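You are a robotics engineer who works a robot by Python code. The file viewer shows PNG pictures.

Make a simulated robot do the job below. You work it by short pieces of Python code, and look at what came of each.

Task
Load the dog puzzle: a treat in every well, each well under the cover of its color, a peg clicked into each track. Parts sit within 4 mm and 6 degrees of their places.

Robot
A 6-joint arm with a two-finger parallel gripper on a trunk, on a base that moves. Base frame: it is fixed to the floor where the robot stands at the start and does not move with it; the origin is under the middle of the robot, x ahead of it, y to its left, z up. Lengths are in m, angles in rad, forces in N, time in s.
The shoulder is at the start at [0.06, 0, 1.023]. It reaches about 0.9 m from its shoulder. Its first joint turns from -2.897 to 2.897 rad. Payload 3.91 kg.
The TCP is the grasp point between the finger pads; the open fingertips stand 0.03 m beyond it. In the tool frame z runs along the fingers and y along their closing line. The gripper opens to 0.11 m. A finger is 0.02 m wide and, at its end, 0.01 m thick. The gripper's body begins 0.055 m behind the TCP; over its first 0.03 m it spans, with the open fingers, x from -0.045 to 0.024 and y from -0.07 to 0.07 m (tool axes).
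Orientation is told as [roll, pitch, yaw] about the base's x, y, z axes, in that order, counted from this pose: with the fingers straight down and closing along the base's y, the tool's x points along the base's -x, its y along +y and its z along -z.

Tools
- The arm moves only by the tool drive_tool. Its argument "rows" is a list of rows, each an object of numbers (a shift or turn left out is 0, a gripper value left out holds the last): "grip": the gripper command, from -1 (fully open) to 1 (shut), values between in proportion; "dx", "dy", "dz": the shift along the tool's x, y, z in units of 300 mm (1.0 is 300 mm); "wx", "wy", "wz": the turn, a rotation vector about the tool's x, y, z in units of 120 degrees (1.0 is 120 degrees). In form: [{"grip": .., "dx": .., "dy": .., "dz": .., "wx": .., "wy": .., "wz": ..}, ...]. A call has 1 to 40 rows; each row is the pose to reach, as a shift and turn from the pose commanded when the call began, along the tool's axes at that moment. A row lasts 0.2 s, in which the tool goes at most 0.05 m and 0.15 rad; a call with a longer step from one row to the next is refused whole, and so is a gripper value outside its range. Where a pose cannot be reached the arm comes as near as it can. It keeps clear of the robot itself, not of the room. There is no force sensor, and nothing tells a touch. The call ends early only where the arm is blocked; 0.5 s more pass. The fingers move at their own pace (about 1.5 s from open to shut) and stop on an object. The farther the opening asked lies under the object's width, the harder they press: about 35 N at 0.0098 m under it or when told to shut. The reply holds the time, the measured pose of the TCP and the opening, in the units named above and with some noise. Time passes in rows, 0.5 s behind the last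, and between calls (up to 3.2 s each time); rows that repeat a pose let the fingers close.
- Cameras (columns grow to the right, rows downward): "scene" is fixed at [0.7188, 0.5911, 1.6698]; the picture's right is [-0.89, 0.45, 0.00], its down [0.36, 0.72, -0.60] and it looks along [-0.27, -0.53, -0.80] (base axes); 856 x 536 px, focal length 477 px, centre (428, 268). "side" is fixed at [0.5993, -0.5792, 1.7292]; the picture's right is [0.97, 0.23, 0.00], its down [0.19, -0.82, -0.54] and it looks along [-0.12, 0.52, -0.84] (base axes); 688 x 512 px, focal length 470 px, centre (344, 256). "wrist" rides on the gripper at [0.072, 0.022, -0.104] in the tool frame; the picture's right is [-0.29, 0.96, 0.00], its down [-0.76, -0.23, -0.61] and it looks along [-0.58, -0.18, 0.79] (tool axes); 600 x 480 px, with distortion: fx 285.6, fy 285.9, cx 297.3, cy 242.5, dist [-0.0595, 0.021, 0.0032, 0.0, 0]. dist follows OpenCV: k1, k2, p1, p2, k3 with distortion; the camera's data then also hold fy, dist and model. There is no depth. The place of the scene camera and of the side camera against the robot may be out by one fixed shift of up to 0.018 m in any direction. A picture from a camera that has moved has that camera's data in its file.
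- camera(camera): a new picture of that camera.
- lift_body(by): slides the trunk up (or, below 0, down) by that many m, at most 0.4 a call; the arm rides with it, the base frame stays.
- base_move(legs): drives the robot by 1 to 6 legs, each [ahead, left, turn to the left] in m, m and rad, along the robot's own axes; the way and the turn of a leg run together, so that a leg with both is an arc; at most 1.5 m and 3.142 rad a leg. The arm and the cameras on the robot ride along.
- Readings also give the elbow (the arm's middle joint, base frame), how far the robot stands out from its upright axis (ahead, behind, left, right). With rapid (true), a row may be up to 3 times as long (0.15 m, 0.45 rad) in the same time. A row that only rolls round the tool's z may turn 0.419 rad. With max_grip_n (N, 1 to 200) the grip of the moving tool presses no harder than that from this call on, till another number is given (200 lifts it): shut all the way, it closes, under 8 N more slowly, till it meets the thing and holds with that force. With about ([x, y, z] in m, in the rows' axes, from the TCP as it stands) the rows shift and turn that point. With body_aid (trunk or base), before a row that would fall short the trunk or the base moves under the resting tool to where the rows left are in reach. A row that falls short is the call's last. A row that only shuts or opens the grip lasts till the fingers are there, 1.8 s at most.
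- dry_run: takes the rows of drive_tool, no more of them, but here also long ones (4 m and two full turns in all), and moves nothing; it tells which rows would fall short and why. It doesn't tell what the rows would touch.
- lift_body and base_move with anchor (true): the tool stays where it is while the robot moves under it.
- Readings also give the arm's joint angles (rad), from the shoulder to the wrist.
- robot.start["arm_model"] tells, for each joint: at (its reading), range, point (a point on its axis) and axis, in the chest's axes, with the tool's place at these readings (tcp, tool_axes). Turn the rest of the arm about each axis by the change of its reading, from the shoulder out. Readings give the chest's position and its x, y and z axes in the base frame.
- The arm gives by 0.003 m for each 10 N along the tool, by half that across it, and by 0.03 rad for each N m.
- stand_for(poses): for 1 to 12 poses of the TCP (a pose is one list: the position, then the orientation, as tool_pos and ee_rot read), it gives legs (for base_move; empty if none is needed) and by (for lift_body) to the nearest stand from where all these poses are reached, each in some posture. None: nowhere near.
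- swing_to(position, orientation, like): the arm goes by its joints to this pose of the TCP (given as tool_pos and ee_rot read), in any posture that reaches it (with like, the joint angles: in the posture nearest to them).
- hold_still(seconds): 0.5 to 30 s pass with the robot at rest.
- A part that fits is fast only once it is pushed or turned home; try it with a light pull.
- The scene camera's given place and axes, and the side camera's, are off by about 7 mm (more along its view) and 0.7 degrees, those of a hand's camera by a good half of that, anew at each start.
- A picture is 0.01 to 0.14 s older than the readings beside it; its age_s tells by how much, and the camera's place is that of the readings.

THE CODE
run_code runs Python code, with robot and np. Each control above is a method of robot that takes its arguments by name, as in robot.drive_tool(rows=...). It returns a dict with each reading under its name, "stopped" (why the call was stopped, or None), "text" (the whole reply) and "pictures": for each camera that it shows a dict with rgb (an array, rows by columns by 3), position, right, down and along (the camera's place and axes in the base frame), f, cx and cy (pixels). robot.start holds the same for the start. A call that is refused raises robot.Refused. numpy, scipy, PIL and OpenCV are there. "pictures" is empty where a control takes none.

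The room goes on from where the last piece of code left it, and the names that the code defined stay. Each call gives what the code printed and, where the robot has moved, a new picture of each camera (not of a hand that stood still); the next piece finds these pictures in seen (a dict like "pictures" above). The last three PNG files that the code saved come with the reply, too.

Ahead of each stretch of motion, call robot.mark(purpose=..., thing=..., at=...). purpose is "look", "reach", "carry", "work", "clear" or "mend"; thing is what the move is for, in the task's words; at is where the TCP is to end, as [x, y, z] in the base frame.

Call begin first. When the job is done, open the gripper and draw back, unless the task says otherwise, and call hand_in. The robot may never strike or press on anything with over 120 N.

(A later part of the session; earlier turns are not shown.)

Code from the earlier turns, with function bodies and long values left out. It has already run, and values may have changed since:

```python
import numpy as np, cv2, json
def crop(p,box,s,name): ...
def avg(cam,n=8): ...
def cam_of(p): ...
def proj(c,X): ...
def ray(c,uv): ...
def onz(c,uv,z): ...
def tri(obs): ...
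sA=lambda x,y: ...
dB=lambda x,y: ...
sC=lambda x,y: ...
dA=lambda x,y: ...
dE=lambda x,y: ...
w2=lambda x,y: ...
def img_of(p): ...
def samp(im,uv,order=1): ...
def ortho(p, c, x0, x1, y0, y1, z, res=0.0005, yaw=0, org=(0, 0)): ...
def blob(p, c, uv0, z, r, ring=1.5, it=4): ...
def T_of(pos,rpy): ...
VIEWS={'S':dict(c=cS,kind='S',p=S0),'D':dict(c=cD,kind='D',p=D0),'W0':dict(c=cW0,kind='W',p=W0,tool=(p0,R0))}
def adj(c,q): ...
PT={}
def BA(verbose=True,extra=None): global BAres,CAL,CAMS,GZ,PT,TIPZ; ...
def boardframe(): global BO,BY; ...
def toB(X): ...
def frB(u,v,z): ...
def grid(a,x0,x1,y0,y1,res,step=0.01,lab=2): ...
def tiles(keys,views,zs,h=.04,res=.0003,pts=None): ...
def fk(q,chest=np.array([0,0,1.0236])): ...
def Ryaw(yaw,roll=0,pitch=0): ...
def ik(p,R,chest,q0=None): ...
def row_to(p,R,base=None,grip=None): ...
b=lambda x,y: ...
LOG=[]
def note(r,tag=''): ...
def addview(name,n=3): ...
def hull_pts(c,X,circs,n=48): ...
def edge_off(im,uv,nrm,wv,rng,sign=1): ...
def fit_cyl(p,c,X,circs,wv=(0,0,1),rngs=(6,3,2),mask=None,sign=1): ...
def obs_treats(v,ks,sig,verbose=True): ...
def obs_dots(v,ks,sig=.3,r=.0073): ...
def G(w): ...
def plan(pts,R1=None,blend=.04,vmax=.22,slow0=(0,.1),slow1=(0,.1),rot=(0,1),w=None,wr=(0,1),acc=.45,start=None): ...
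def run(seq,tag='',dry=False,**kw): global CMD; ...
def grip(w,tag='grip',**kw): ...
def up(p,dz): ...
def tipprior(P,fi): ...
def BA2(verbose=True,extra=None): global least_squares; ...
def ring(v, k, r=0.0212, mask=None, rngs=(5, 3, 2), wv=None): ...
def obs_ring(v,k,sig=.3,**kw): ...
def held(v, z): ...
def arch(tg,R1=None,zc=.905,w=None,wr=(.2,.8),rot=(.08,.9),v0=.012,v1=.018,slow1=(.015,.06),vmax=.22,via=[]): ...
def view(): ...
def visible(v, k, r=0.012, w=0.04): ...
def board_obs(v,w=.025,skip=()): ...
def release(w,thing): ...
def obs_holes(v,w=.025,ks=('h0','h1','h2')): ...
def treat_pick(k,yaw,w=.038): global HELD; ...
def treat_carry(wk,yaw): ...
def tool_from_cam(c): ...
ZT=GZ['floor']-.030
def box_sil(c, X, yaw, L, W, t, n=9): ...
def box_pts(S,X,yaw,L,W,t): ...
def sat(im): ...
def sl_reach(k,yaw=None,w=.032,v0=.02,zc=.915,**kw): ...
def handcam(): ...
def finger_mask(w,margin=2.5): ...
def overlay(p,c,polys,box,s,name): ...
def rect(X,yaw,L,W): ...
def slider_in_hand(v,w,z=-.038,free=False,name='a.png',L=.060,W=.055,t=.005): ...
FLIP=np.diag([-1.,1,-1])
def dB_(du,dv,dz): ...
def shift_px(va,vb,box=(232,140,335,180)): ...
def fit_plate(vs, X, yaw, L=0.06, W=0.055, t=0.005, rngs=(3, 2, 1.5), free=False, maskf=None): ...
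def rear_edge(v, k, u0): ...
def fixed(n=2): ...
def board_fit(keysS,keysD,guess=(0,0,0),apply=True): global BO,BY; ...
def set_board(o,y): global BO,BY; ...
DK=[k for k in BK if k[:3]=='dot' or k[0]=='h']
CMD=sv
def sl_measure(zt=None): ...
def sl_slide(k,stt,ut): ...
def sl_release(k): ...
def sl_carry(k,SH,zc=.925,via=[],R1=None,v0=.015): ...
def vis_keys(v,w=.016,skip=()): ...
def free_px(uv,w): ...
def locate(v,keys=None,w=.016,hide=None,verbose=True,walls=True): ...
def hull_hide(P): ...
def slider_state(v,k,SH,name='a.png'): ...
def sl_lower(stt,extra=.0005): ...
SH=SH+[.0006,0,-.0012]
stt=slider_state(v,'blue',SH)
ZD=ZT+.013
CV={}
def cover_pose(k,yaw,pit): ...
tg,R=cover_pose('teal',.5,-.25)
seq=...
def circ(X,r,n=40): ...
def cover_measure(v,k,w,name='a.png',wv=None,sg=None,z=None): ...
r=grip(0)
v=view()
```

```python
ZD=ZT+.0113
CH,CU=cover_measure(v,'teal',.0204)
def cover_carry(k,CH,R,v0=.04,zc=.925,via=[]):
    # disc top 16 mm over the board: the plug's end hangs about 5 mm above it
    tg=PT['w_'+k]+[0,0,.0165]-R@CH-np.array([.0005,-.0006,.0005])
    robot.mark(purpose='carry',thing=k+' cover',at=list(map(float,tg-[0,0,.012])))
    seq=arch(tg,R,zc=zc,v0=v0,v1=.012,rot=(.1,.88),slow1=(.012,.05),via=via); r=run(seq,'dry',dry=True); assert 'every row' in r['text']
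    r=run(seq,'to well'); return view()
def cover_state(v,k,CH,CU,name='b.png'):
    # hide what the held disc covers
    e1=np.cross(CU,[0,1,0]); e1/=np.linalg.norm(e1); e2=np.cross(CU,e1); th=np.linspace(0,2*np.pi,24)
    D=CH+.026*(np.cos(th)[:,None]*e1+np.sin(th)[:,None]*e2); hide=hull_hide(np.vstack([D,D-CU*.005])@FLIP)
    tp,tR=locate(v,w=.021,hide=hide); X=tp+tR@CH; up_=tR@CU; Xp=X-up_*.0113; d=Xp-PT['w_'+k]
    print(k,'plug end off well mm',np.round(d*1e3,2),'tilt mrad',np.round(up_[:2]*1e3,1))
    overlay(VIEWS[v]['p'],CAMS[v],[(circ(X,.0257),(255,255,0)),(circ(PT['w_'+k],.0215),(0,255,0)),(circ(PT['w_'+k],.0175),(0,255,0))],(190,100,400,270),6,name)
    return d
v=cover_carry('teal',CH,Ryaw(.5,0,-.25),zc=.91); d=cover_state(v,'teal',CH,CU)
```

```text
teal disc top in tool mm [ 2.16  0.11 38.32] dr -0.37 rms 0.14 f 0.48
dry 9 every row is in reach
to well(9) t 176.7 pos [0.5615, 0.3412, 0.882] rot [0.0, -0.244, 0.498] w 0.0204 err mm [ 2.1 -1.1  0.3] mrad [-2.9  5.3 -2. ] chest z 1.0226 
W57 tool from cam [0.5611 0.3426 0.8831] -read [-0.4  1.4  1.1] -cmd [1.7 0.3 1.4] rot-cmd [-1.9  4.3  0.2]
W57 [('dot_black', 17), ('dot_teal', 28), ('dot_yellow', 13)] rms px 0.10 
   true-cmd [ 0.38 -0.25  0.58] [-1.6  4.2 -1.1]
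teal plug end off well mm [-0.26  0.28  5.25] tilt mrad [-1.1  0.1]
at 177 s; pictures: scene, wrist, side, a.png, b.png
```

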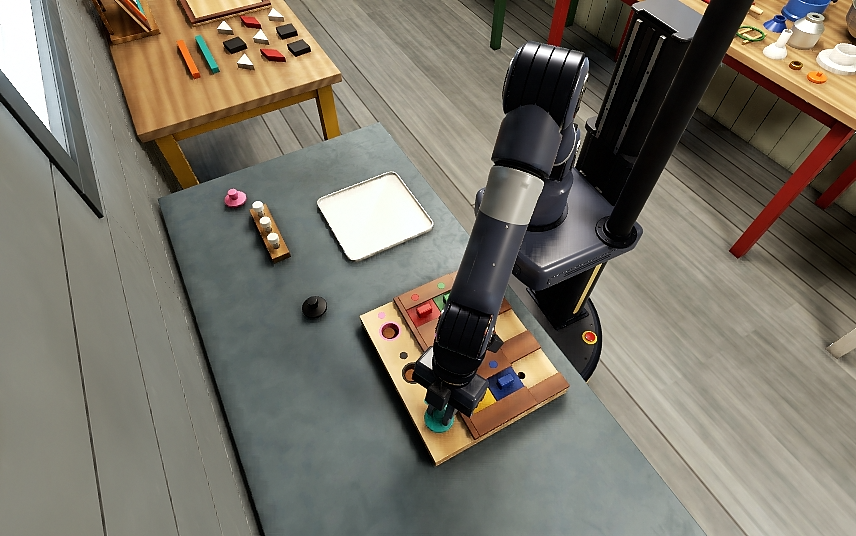

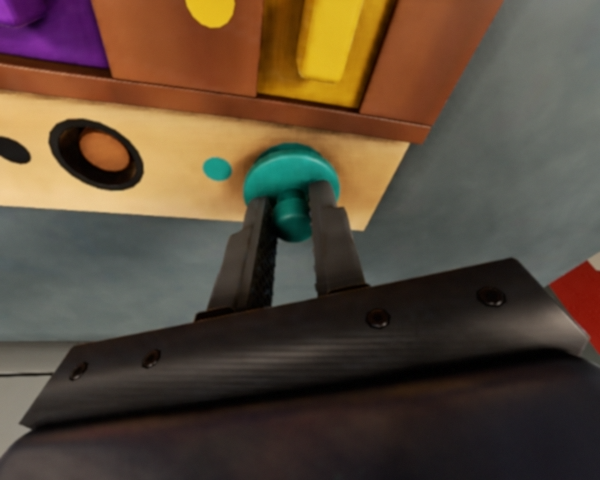

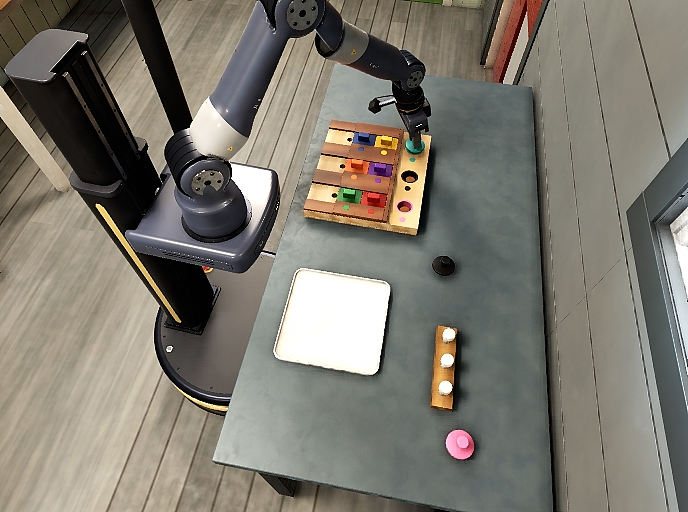

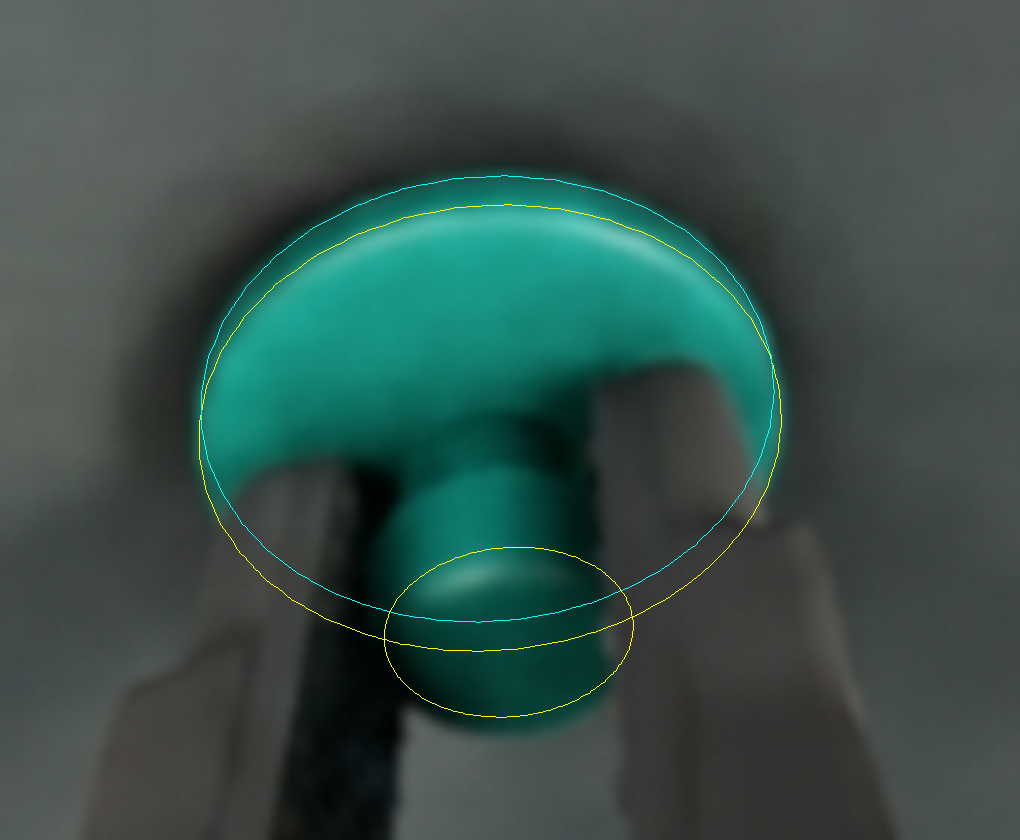

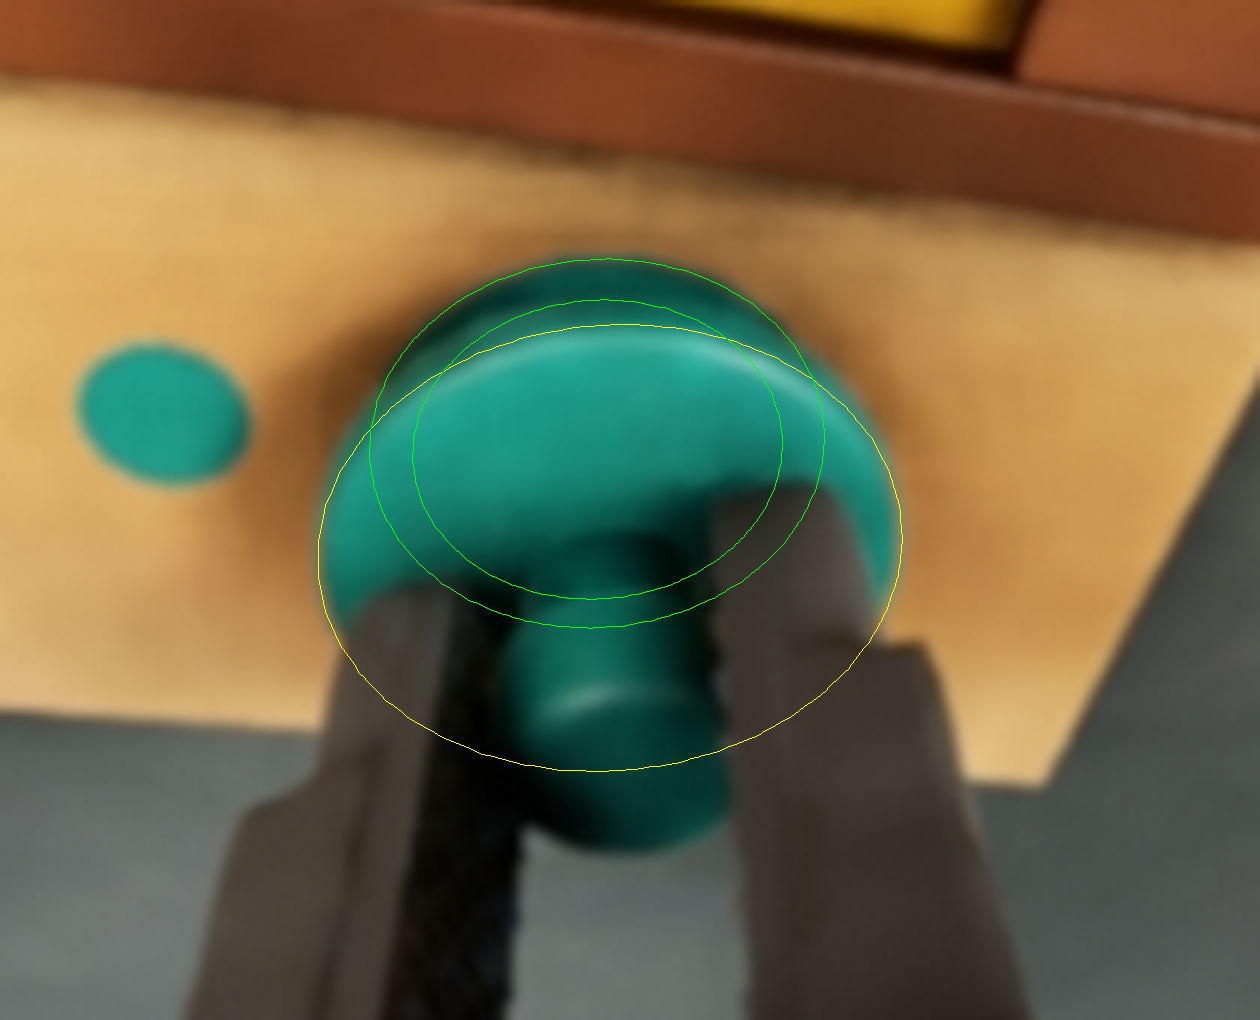

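```python
def cover_lower(d,depth=.0085):
    a=CMD[0]; return run([(a+np.r_[-d[:2],-f*(d[2]+depth)],CMD[1],None) for f in(.1,.3,.6,.85,1.)],'lower')
cover_lower(d,.009); v=view(); d=cover_state(v,'teal',CH,CU)
```

```text
lower(5) t 178.0 pos [0.5604, 0.3418, 0.8696] rot [0.002, -0.246, 0.498] w 0.0204 err mm [ 0.8 -0.2  2.1] mrad [-0.2  4.4 -1.5] chest z 1.0226 
W58 tool from cam [0.5603 0.3417 0.8699] -read [-0.1 -0.1  0.3] -cmd [ 0.6 -0.3  2.5] rot-cmd [-0.4  3.4 -0.2]
W58 [('dot_teal', 28), ('dot_yellow', 15)] rms px 0.10 
   true-cmd [-0.02 -0.84  2.96] [-0.5  3.3 -0.8]
teal plug end off well mm [-0.36 -0.53 -6.62] tilt mrad [-2.1 -1. ]
at 178 s; pictures: scene, wrist, side, b.png
```

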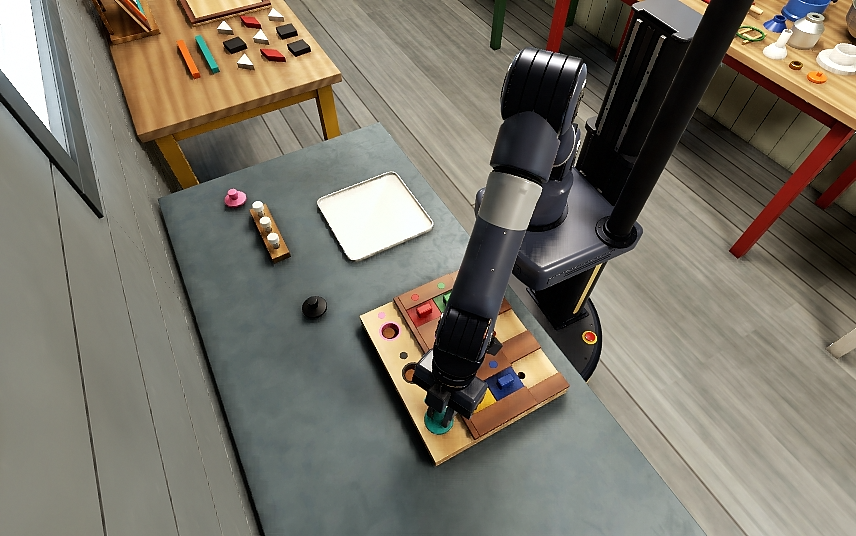

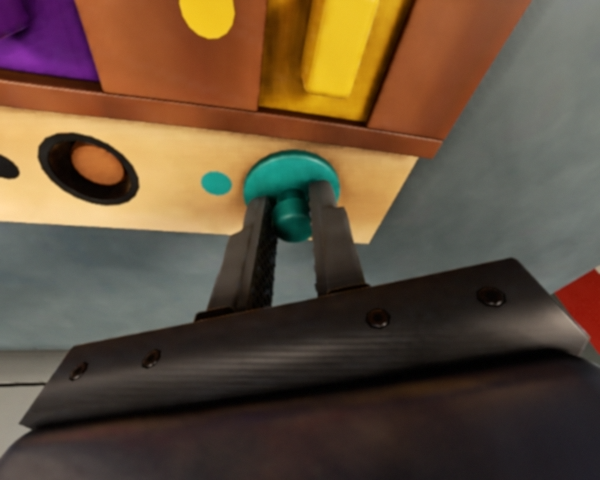

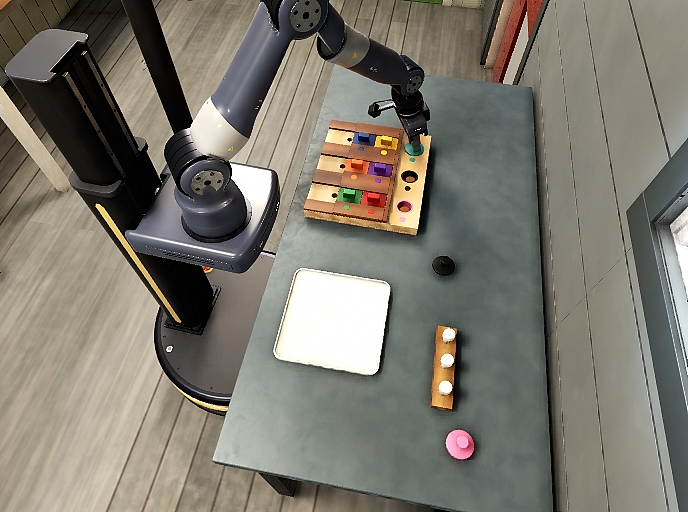

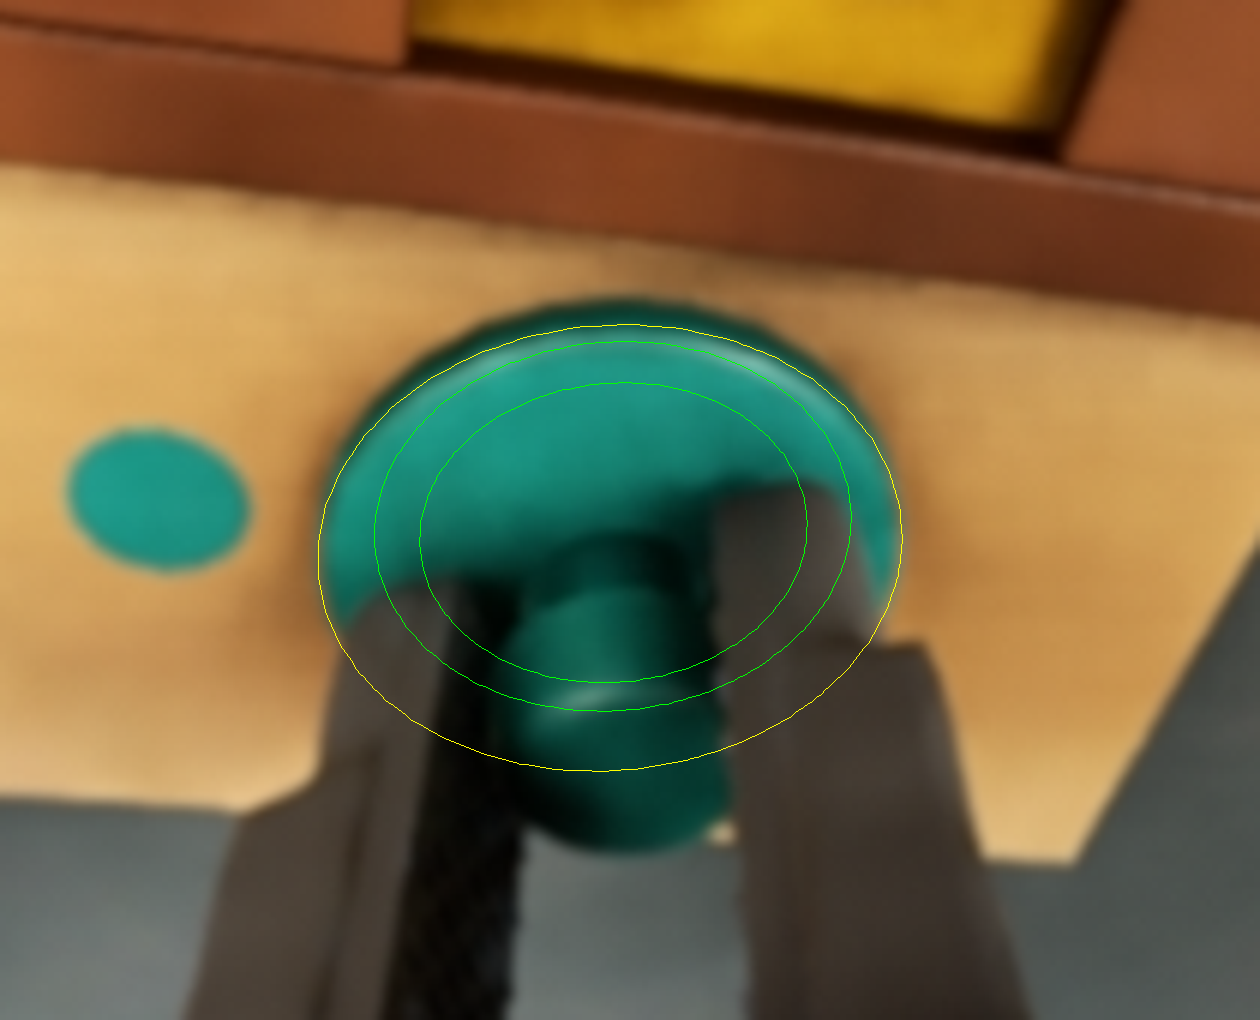

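```python
def cover_release(k):
    r=release(.032,k+' cover')
    if r['width']<.028: r=robot.hold_still(seconds=.5); note(r,'hold')
    assert r['width']>.028
def cover_reach(k,yaw,pit,zc=.925,z2=.91,via=[]):
    tg,R=cover_pose(k,yaw,pit); tg=tg-np.array([.0005,-.001,.0003])
    seq=plan([np.r_[CMD[0][:2],zc]]+via+[np.r_[tg[:2],z2],tg],R,blend=[(zc-CMD[0][2]-.024,.08)]+[.1]*len(via)+[(.08,z2-tg[2]-.024)],w=.038,wr=(.25,.8),rot=(.14,.85),slow1=(.015,.06))
    r=run(seq,'dry',dry=True); assert 'every row' in r['text']
    robot.mark(purpose='reach',thing=k+' cover',at=list(map(float,tg))); run(seq,'to '+k); return view(),R
cover_release('teal')
v,R=cover_reach('black',BY,0.); dd,_=cover_measure(v,'black',.038,'a.png')
fixed(2); q=board_fit([k for k in DK if k not in('dot_black','dot_pink','dot_red')],['h0','h1'],apply=False)
```

```text
open(1) t 178.6 pos [0.559, 0.34, 0.8687] rot [0.002, -0.244, 0.498] w 0.0326 err mm [-0.6 -2.   1.2] mrad [-1.2  6.2 -1.5] chest z 1.0225 
dry 13 every row is in reach
to black(13) t 181.7 pos [0.6874, 0.0119, 0.8492] rot [0.002, 0.002, 0.031] w 0.0372 err mm [-0.1 -0.9  1.4] mrad [1.9 2.1 0.2] chest z 1.0241 
W59 tool from cam [0.6888 0.0119 0.8476] -read [ 1.4 -0.  -1.6] -cmd [ 1.4 -0.9 -0.1] rot-cmd [ 1.5  0.5 -2.9]
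black disc top in tool mm [ 0.04  0.44 39.06] dr -0.47 rms 0.26 f 0.46
board moved mm [-0.01  0.02] mrad 0.8 n [9, 2] rms 0.07
at 182 s; pictures: scene, wrist, side, a.png
```

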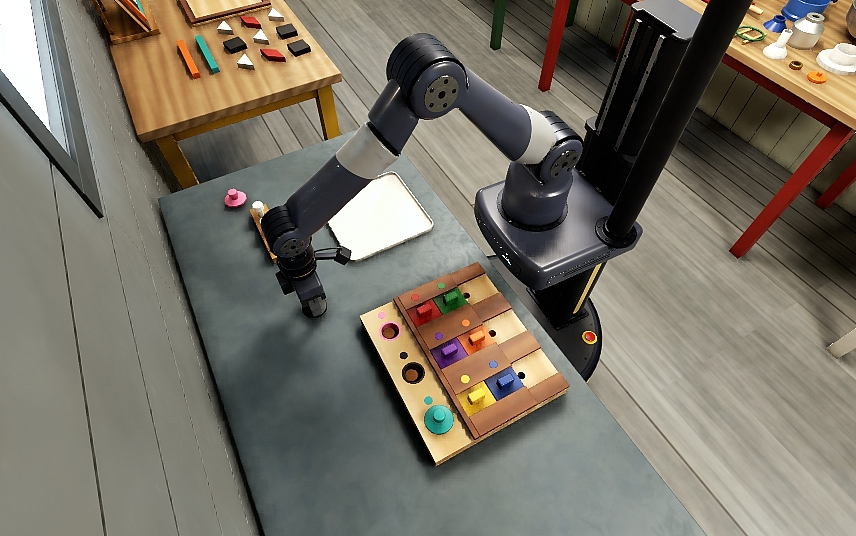

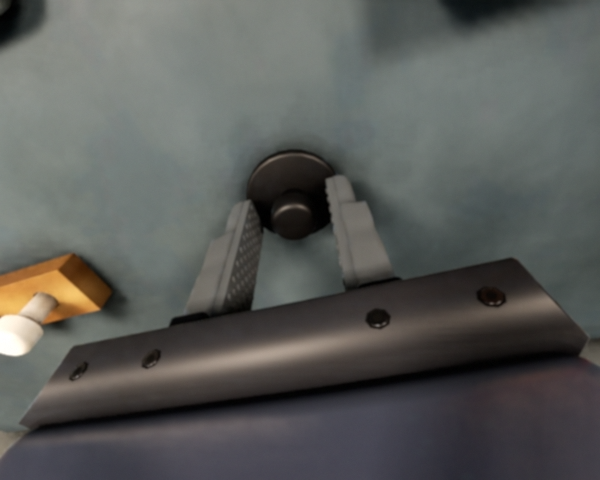

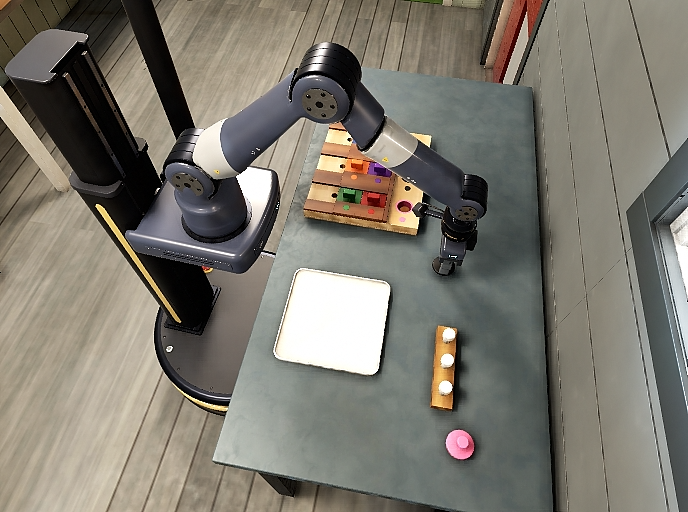

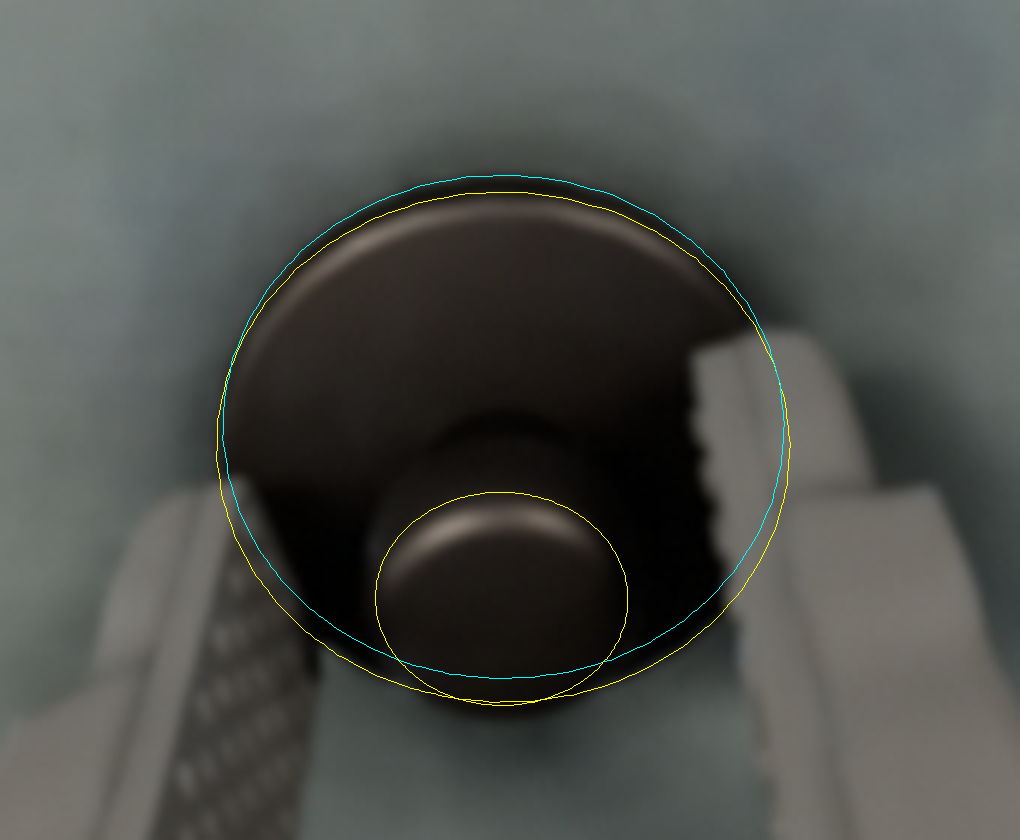

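```python
r=grip(0); assert .019<r['width']<.022; v=view(); CH,CU=cover_measure(v,'black',r['width']); CH[1]=0
v=cover_carry('black',CH,Ryaw(BY),zc=.915); d=cover_state(v,'black',CH,CU,'b.png')
assert np.hypot(*d[:2])<.0025
cover_lower(d,.0085); v=view(); d=cover_state(v,'black',CH,CU,'c.png')
```

```text
grip(1) t 183.3 pos [0.6885, 0.0112, 0.8486] rot [-0.005, 0.005, 0.029] w 0.0205 err mm [ 1.  -1.6  0.8] mrad [-5.1  4.8 -1.8] chest z 1.0241 
W60 tool from cam [0.6888 0.0118 0.8485] -read [ 0.3  0.6 -0.1] -cmd [ 1.3 -1.   0.7] rot-cmd [-2.8  3.6 -1.8]
black disc top in tool mm [-0.5   0.09 39.18] dr -0.29 rms 0.27 f 0.46
dry 11 every row is in reach
to well(11) t 186.0 pos [0.5694, 0.2462, 0.8829] rot [-0.005, 0.003, 0.029] w 0.0205 err mm [ 0.9  0.2 -0.4] mrad [-5.1  2.8 -1.8] chest z 1.0228 
W61 tool from cam [0.5692 0.2453 0.8849] -read [-0.2 -0.9  2. ] -cmd [ 0.7 -0.8  1.6] rot-cmd [-4.2  0.3 -1.9]
W61 [('dot_black', 19), ('dot_pink', 28), ('dot_purple', 28), ('dot_teal', 28)] rms px 0.08 
   true-cmd [-0.06 -0.12  1.39] [-3.   0.3 -0.8]
black plug end off well mm [-0.53  0.36  6.09] tilt mrad [-3.3  0.2]
lower(5) t 187.2 pos [0.5694, 0.2466, 0.8715] rot [-0.002, 0.0, 0.028] w 0.0205 err mm [0.4 0.9 2.8] mrad [-2.  -0.1 -2.8] chest z 1.023 
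W62 tool from cam [0.5701 0.2445 0.8717] -read [ 0.7 -2.1  0.2] -cmd [ 1.1 -1.2  3. ] rot-cmd [-1.7  1.4  0.3]
W62 [('dot_black', 18), ('dot_pink', 28), ('dot_purple', 28), ('dot_teal', 28)] rms px 0.10 
   true-cmd [ 0.4  -0.29  3.28] [-2.4 -0.  -0.5]
black plug end off well mm [ 0.47 -0.14 -6.62] tilt mrad [-3.6 -0.3]
at 187 s; pictures: scene, wrist, side, a.png, b.png, c.png
```

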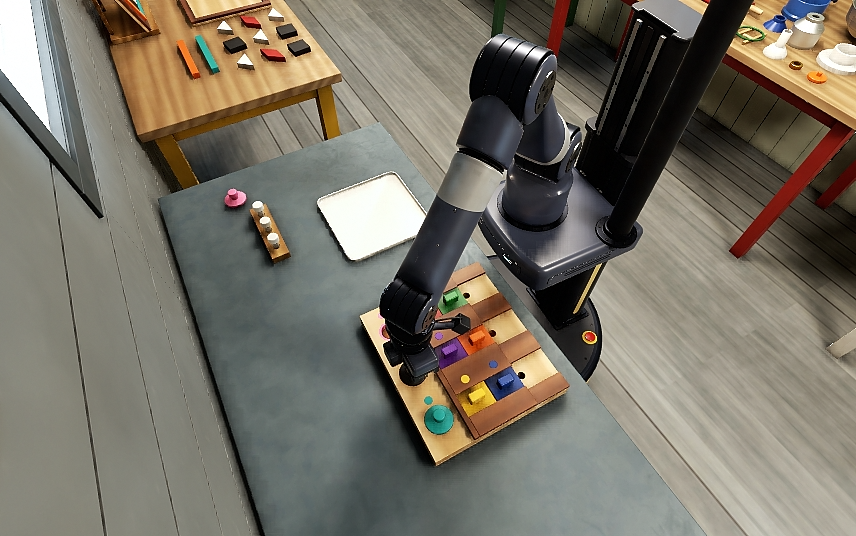

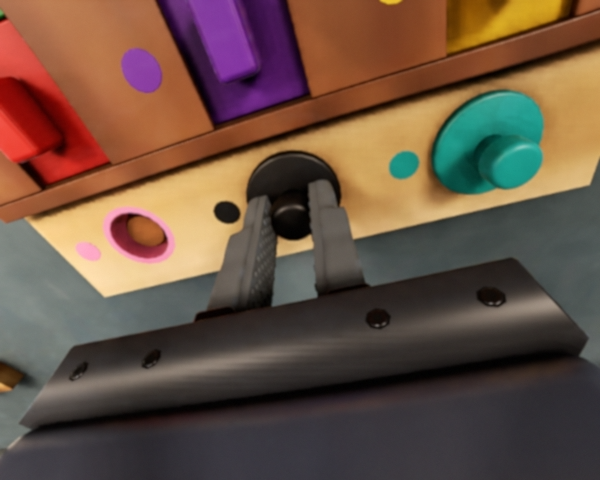

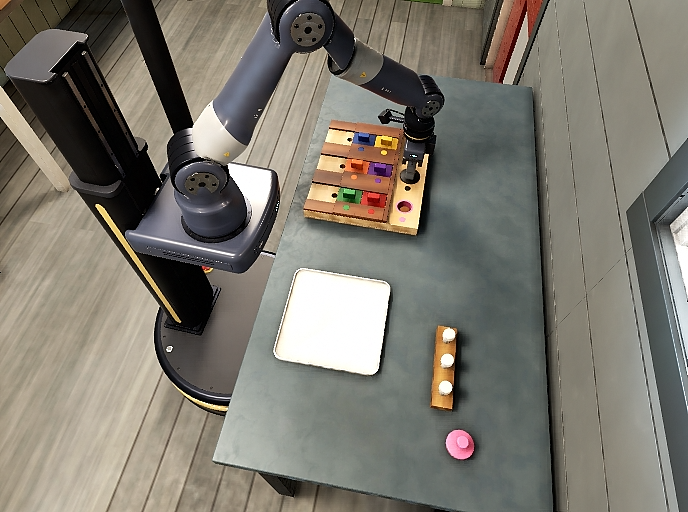

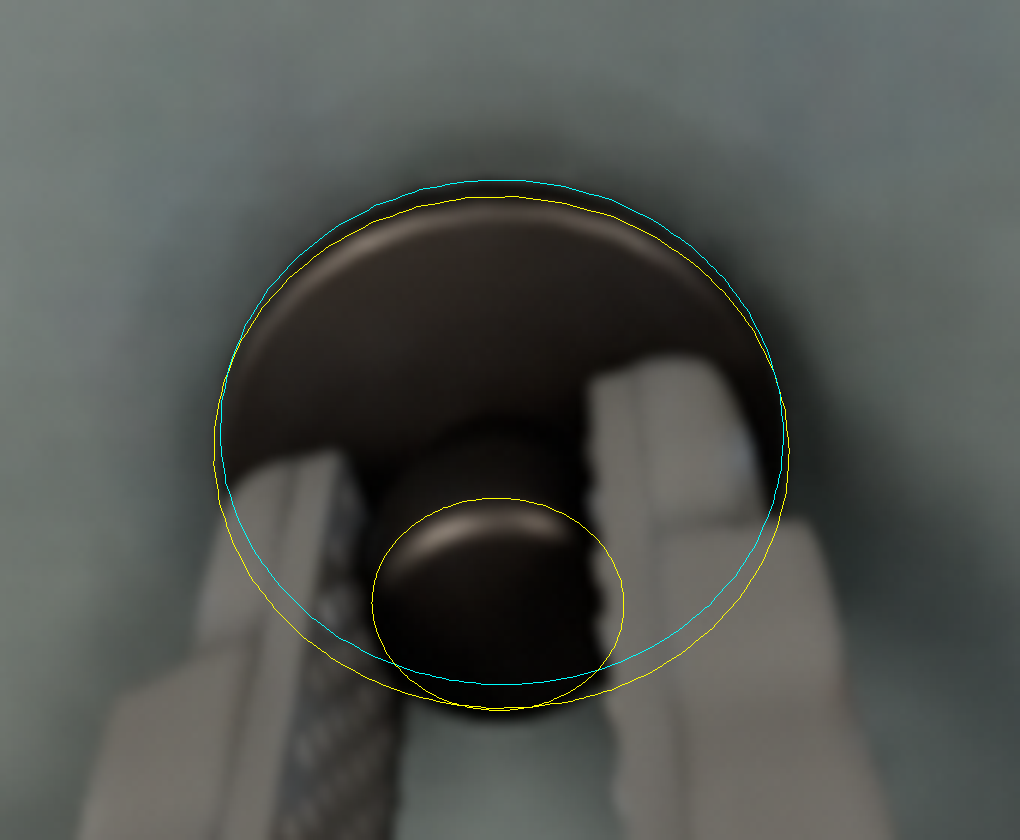

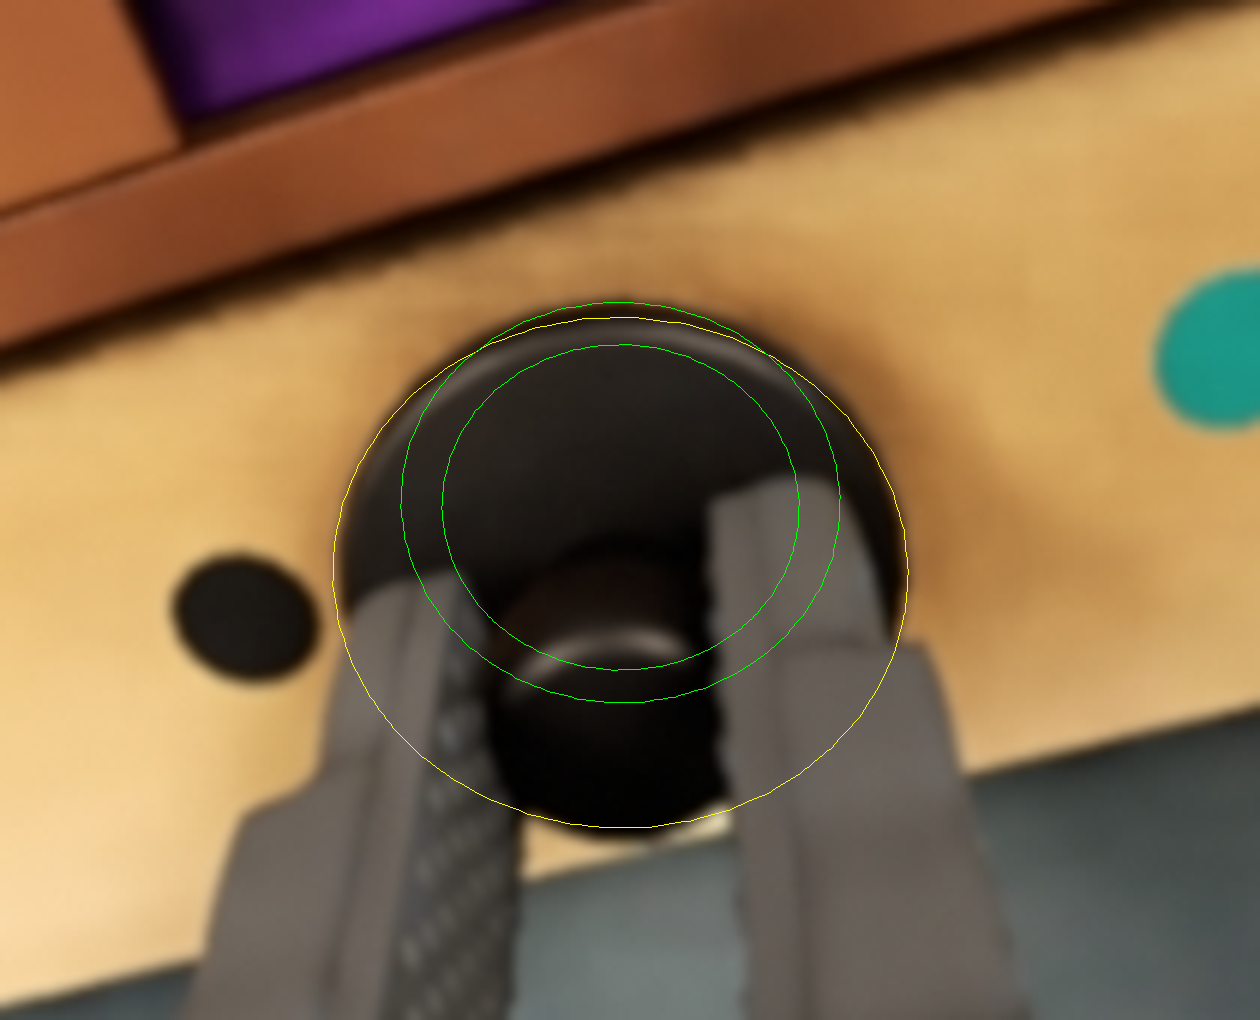

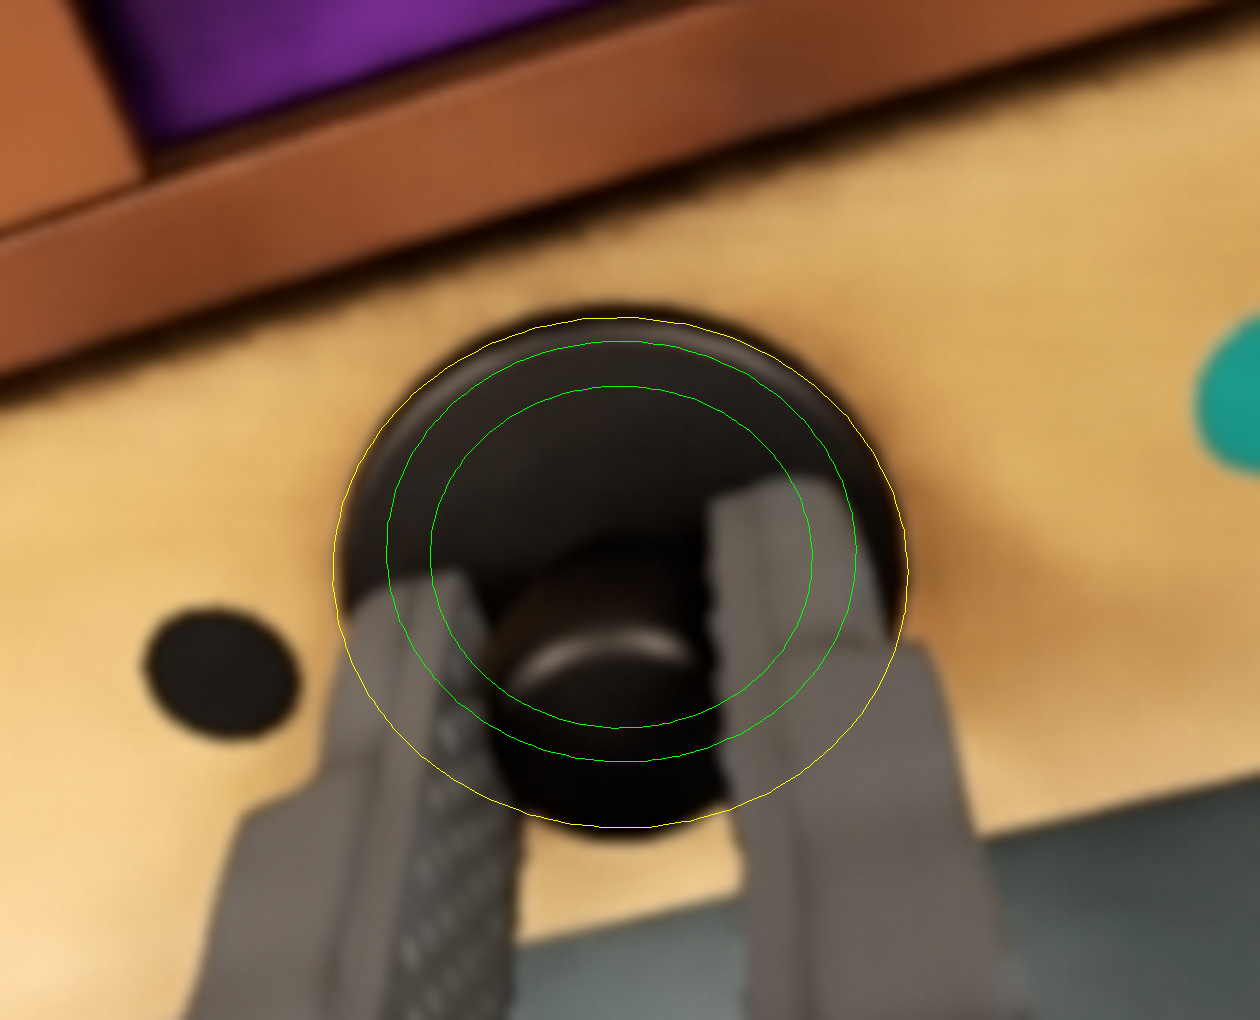

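```python
cover_release('black')
v,R=cover_reach('pink',-.5,-.3,z2=.92); dd,_=cover_measure(v,'pink',.038,'a.png')
print(R.T@(np.r_[CV['pink'][:2],ZD]-CMD[0]))
crop(VIEWS[v]['p'],(250,0,600,200),3.5,'b.png')
```

```text
open(1) t 187.8 pos [0.5703, 0.2452, 0.8685] rot [-0.002, 0.001, 0.028] w 0.0325 err mm [ 1.3 -0.5 -0.2] mrad [-2.   0.9 -2.8] chest z 1.0227 
dry 20 every row is in reach
to pink(20) t 192.8 pos [0.7571, -0.3699, 0.8444] rot [-0.003, -0.298, -0.495] w 0.0384 err mm [-0.1 -2.6 -2.3] mrad [-1.6  3.1  4.1] chest z 1.0222 
W63 tool from cam [ 0.7575 -0.3692  0.8458] -read [0.4 0.7 1.4] -cmd [ 0.2 -1.8 -1. ] rot-cmd [-1.8  1.7  3. ]
pink disc top in tool mm [ 3.01  2.15 36.45] dr 0.00 rms 0.12 f 0.46
[ 0.0037 -0.0006  0.038 ]
at 193 s; pictures: scene, wrist, side, a.png, b.png
```

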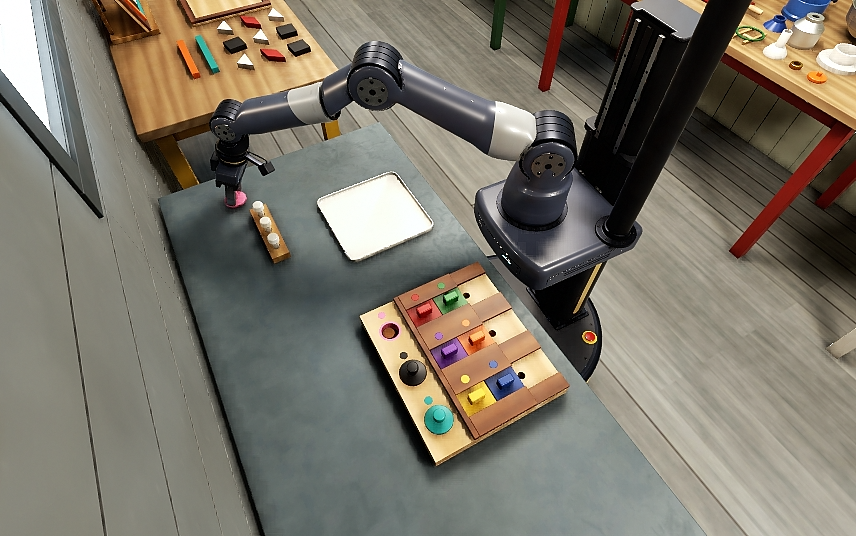

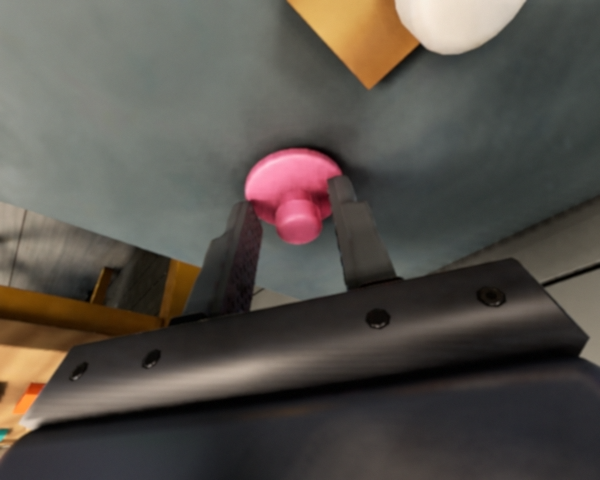

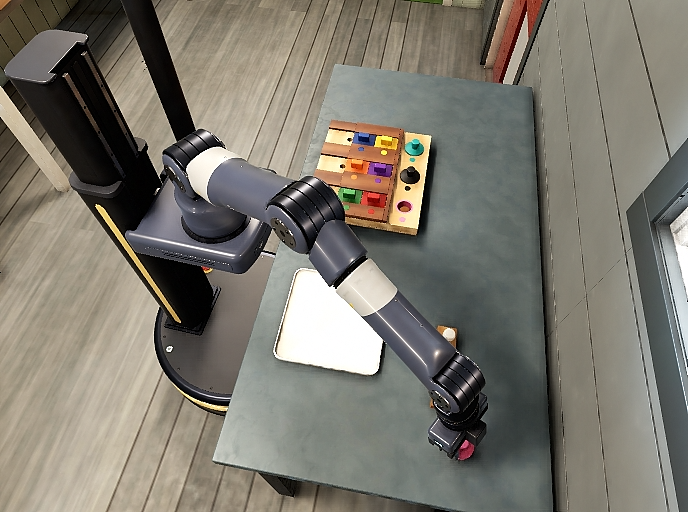

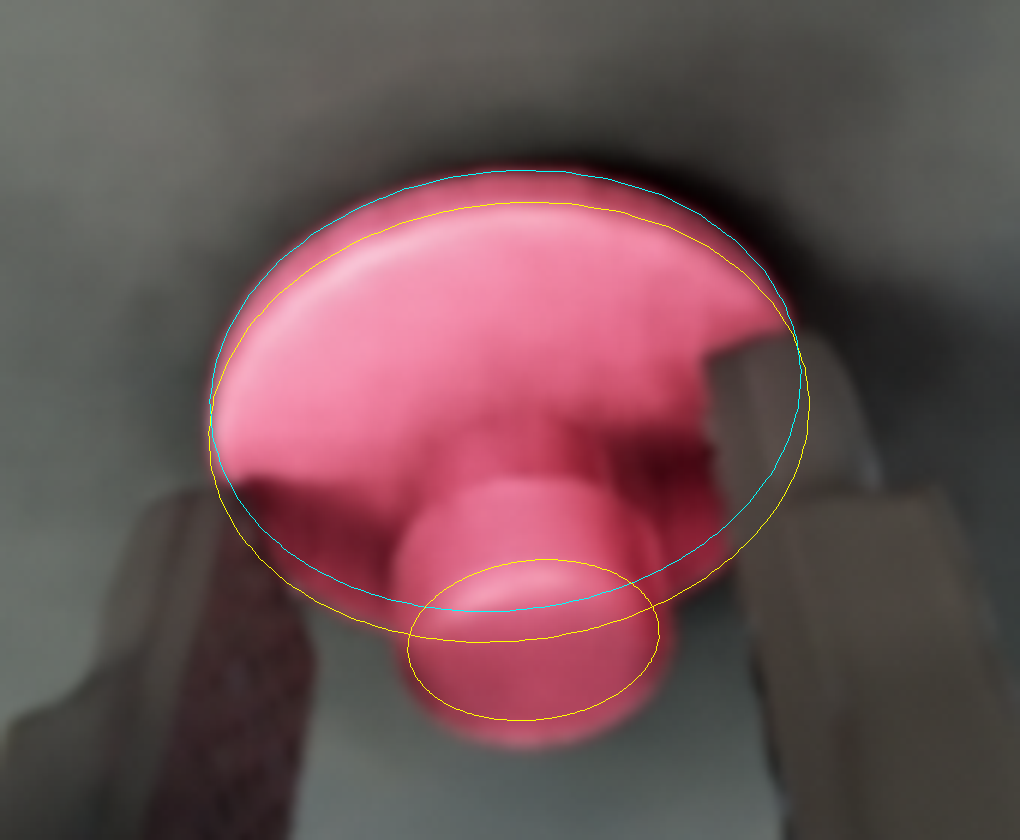

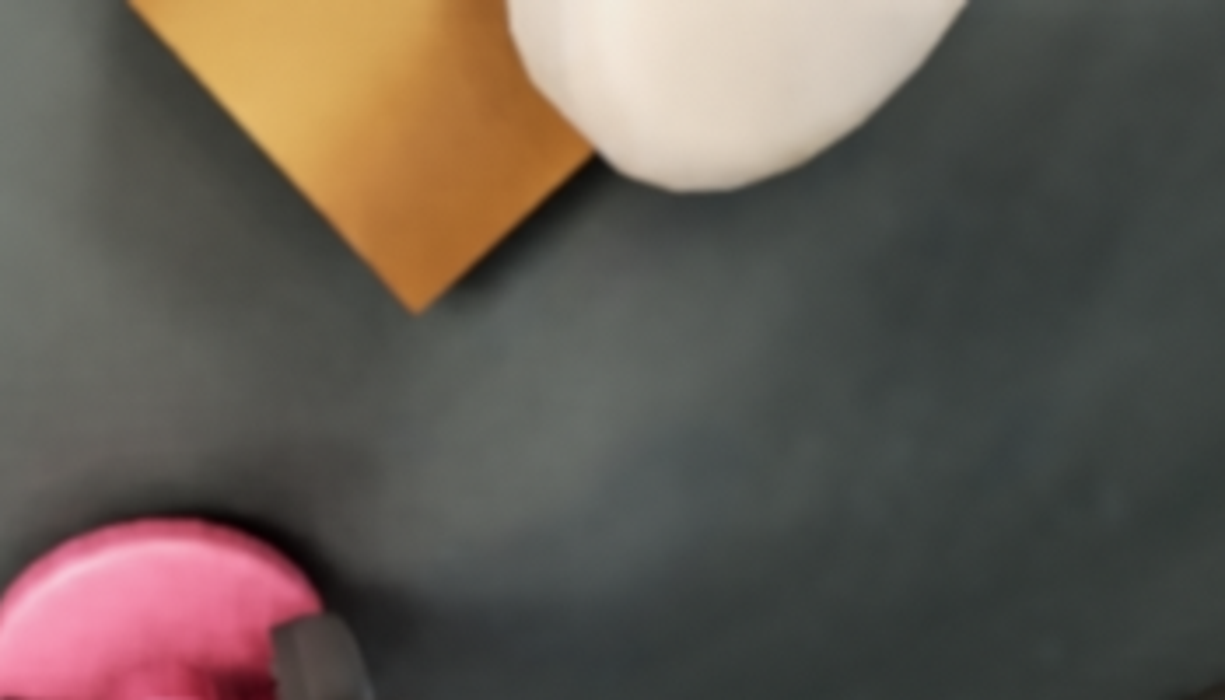

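```python
r=grip(0); assert .019<r['width']<.022; v=view(); CH,CU=cover_measure(v,'pink',r['width']); CH[1]=0
v=cover_carry('pink',CH,Ryaw(0.,0,-.3),zc=.93,v0=.05); d=cover_state(v,'pink',CH,CU,'b.png')
assert np.hypot(*d[:2])<.003
cover_lower(d,.0085); v=view(); d=cover_state(v,'pink',CH,CU,'c.png')
```

```text
grip(1) t 194.2 pos [0.7574, -0.3697, 0.8444] rot [-0.003, -0.299, -0.501] w 0.0208 err mm [ 0.2 -2.4 -2.3] mrad [-2.   2.3 -1.9] chest z 1.0222 
W64 tool from cam [ 0.7581 -0.3691  0.8447] -read [0.7 0.6 0.3] -cmd [ 0.8 -1.7 -2. ] rot-cmd [-1.9  1.4 -3.5]
pink disc top in tool mm [ 3.08  0.18 35.87] dr -0.16 rms 0.15 f 0.50
dry 18 every row is in reach
to well(18) t 198.9 pos [0.5632, 0.1452, 0.8808] rot [0.0, -0.297, 0.0] w 0.0208 err mm [-1.3 -0.7  1.8] mrad [ 0.  3. -0.] chest z 1.0232 
W65 tool from cam [0.5649 0.1446 0.8808] -read [ 1.7 -0.6 -0. ] -cmd [ 0.4 -1.3  1.7] rot-cmd [-0.2  0.8 -1.4]
W65 [('dot_black', 28), ('dot_pink', 22), ('dot_red', 28)] rms px 0.12 
   true-cmd [-1.31 -1.32  2.04] [ 0.6  1.5 -0.2]
pink plug end off well mm [-1.87 -0.66  6.73] tilt mrad [ 1.1 -3. ]
lower(5) t 200.1 pos [0.5652, 0.1448, 0.8682] rot [0.0, -0.299, 0.0] w 0.0208 err mm [-1.2 -1.8  4.4] mrad [ 0.  1. -0.] chest z 1.0229 
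W66 tool from cam [0.5658 0.1456 0.8683] -read [0.6 0.8 0.1] -cmd [-0.5 -1.   4.5] rot-cmd [-1.4  0.3 -1.1]
W66 [('dot_black', 28), ('dot_pink', 21), ('dot_red', 28)] rms px 0.13 
   true-cmd [-1.79 -0.86  4.45] [1.4 2.3 0.2]
pink plug end off well mm [-0.53  0.5  -6.1 ] tilt mrad [ 2.  -3.8]
at 200 s; pictures: scene, wrist, side, a.png, b.png, c.png
```

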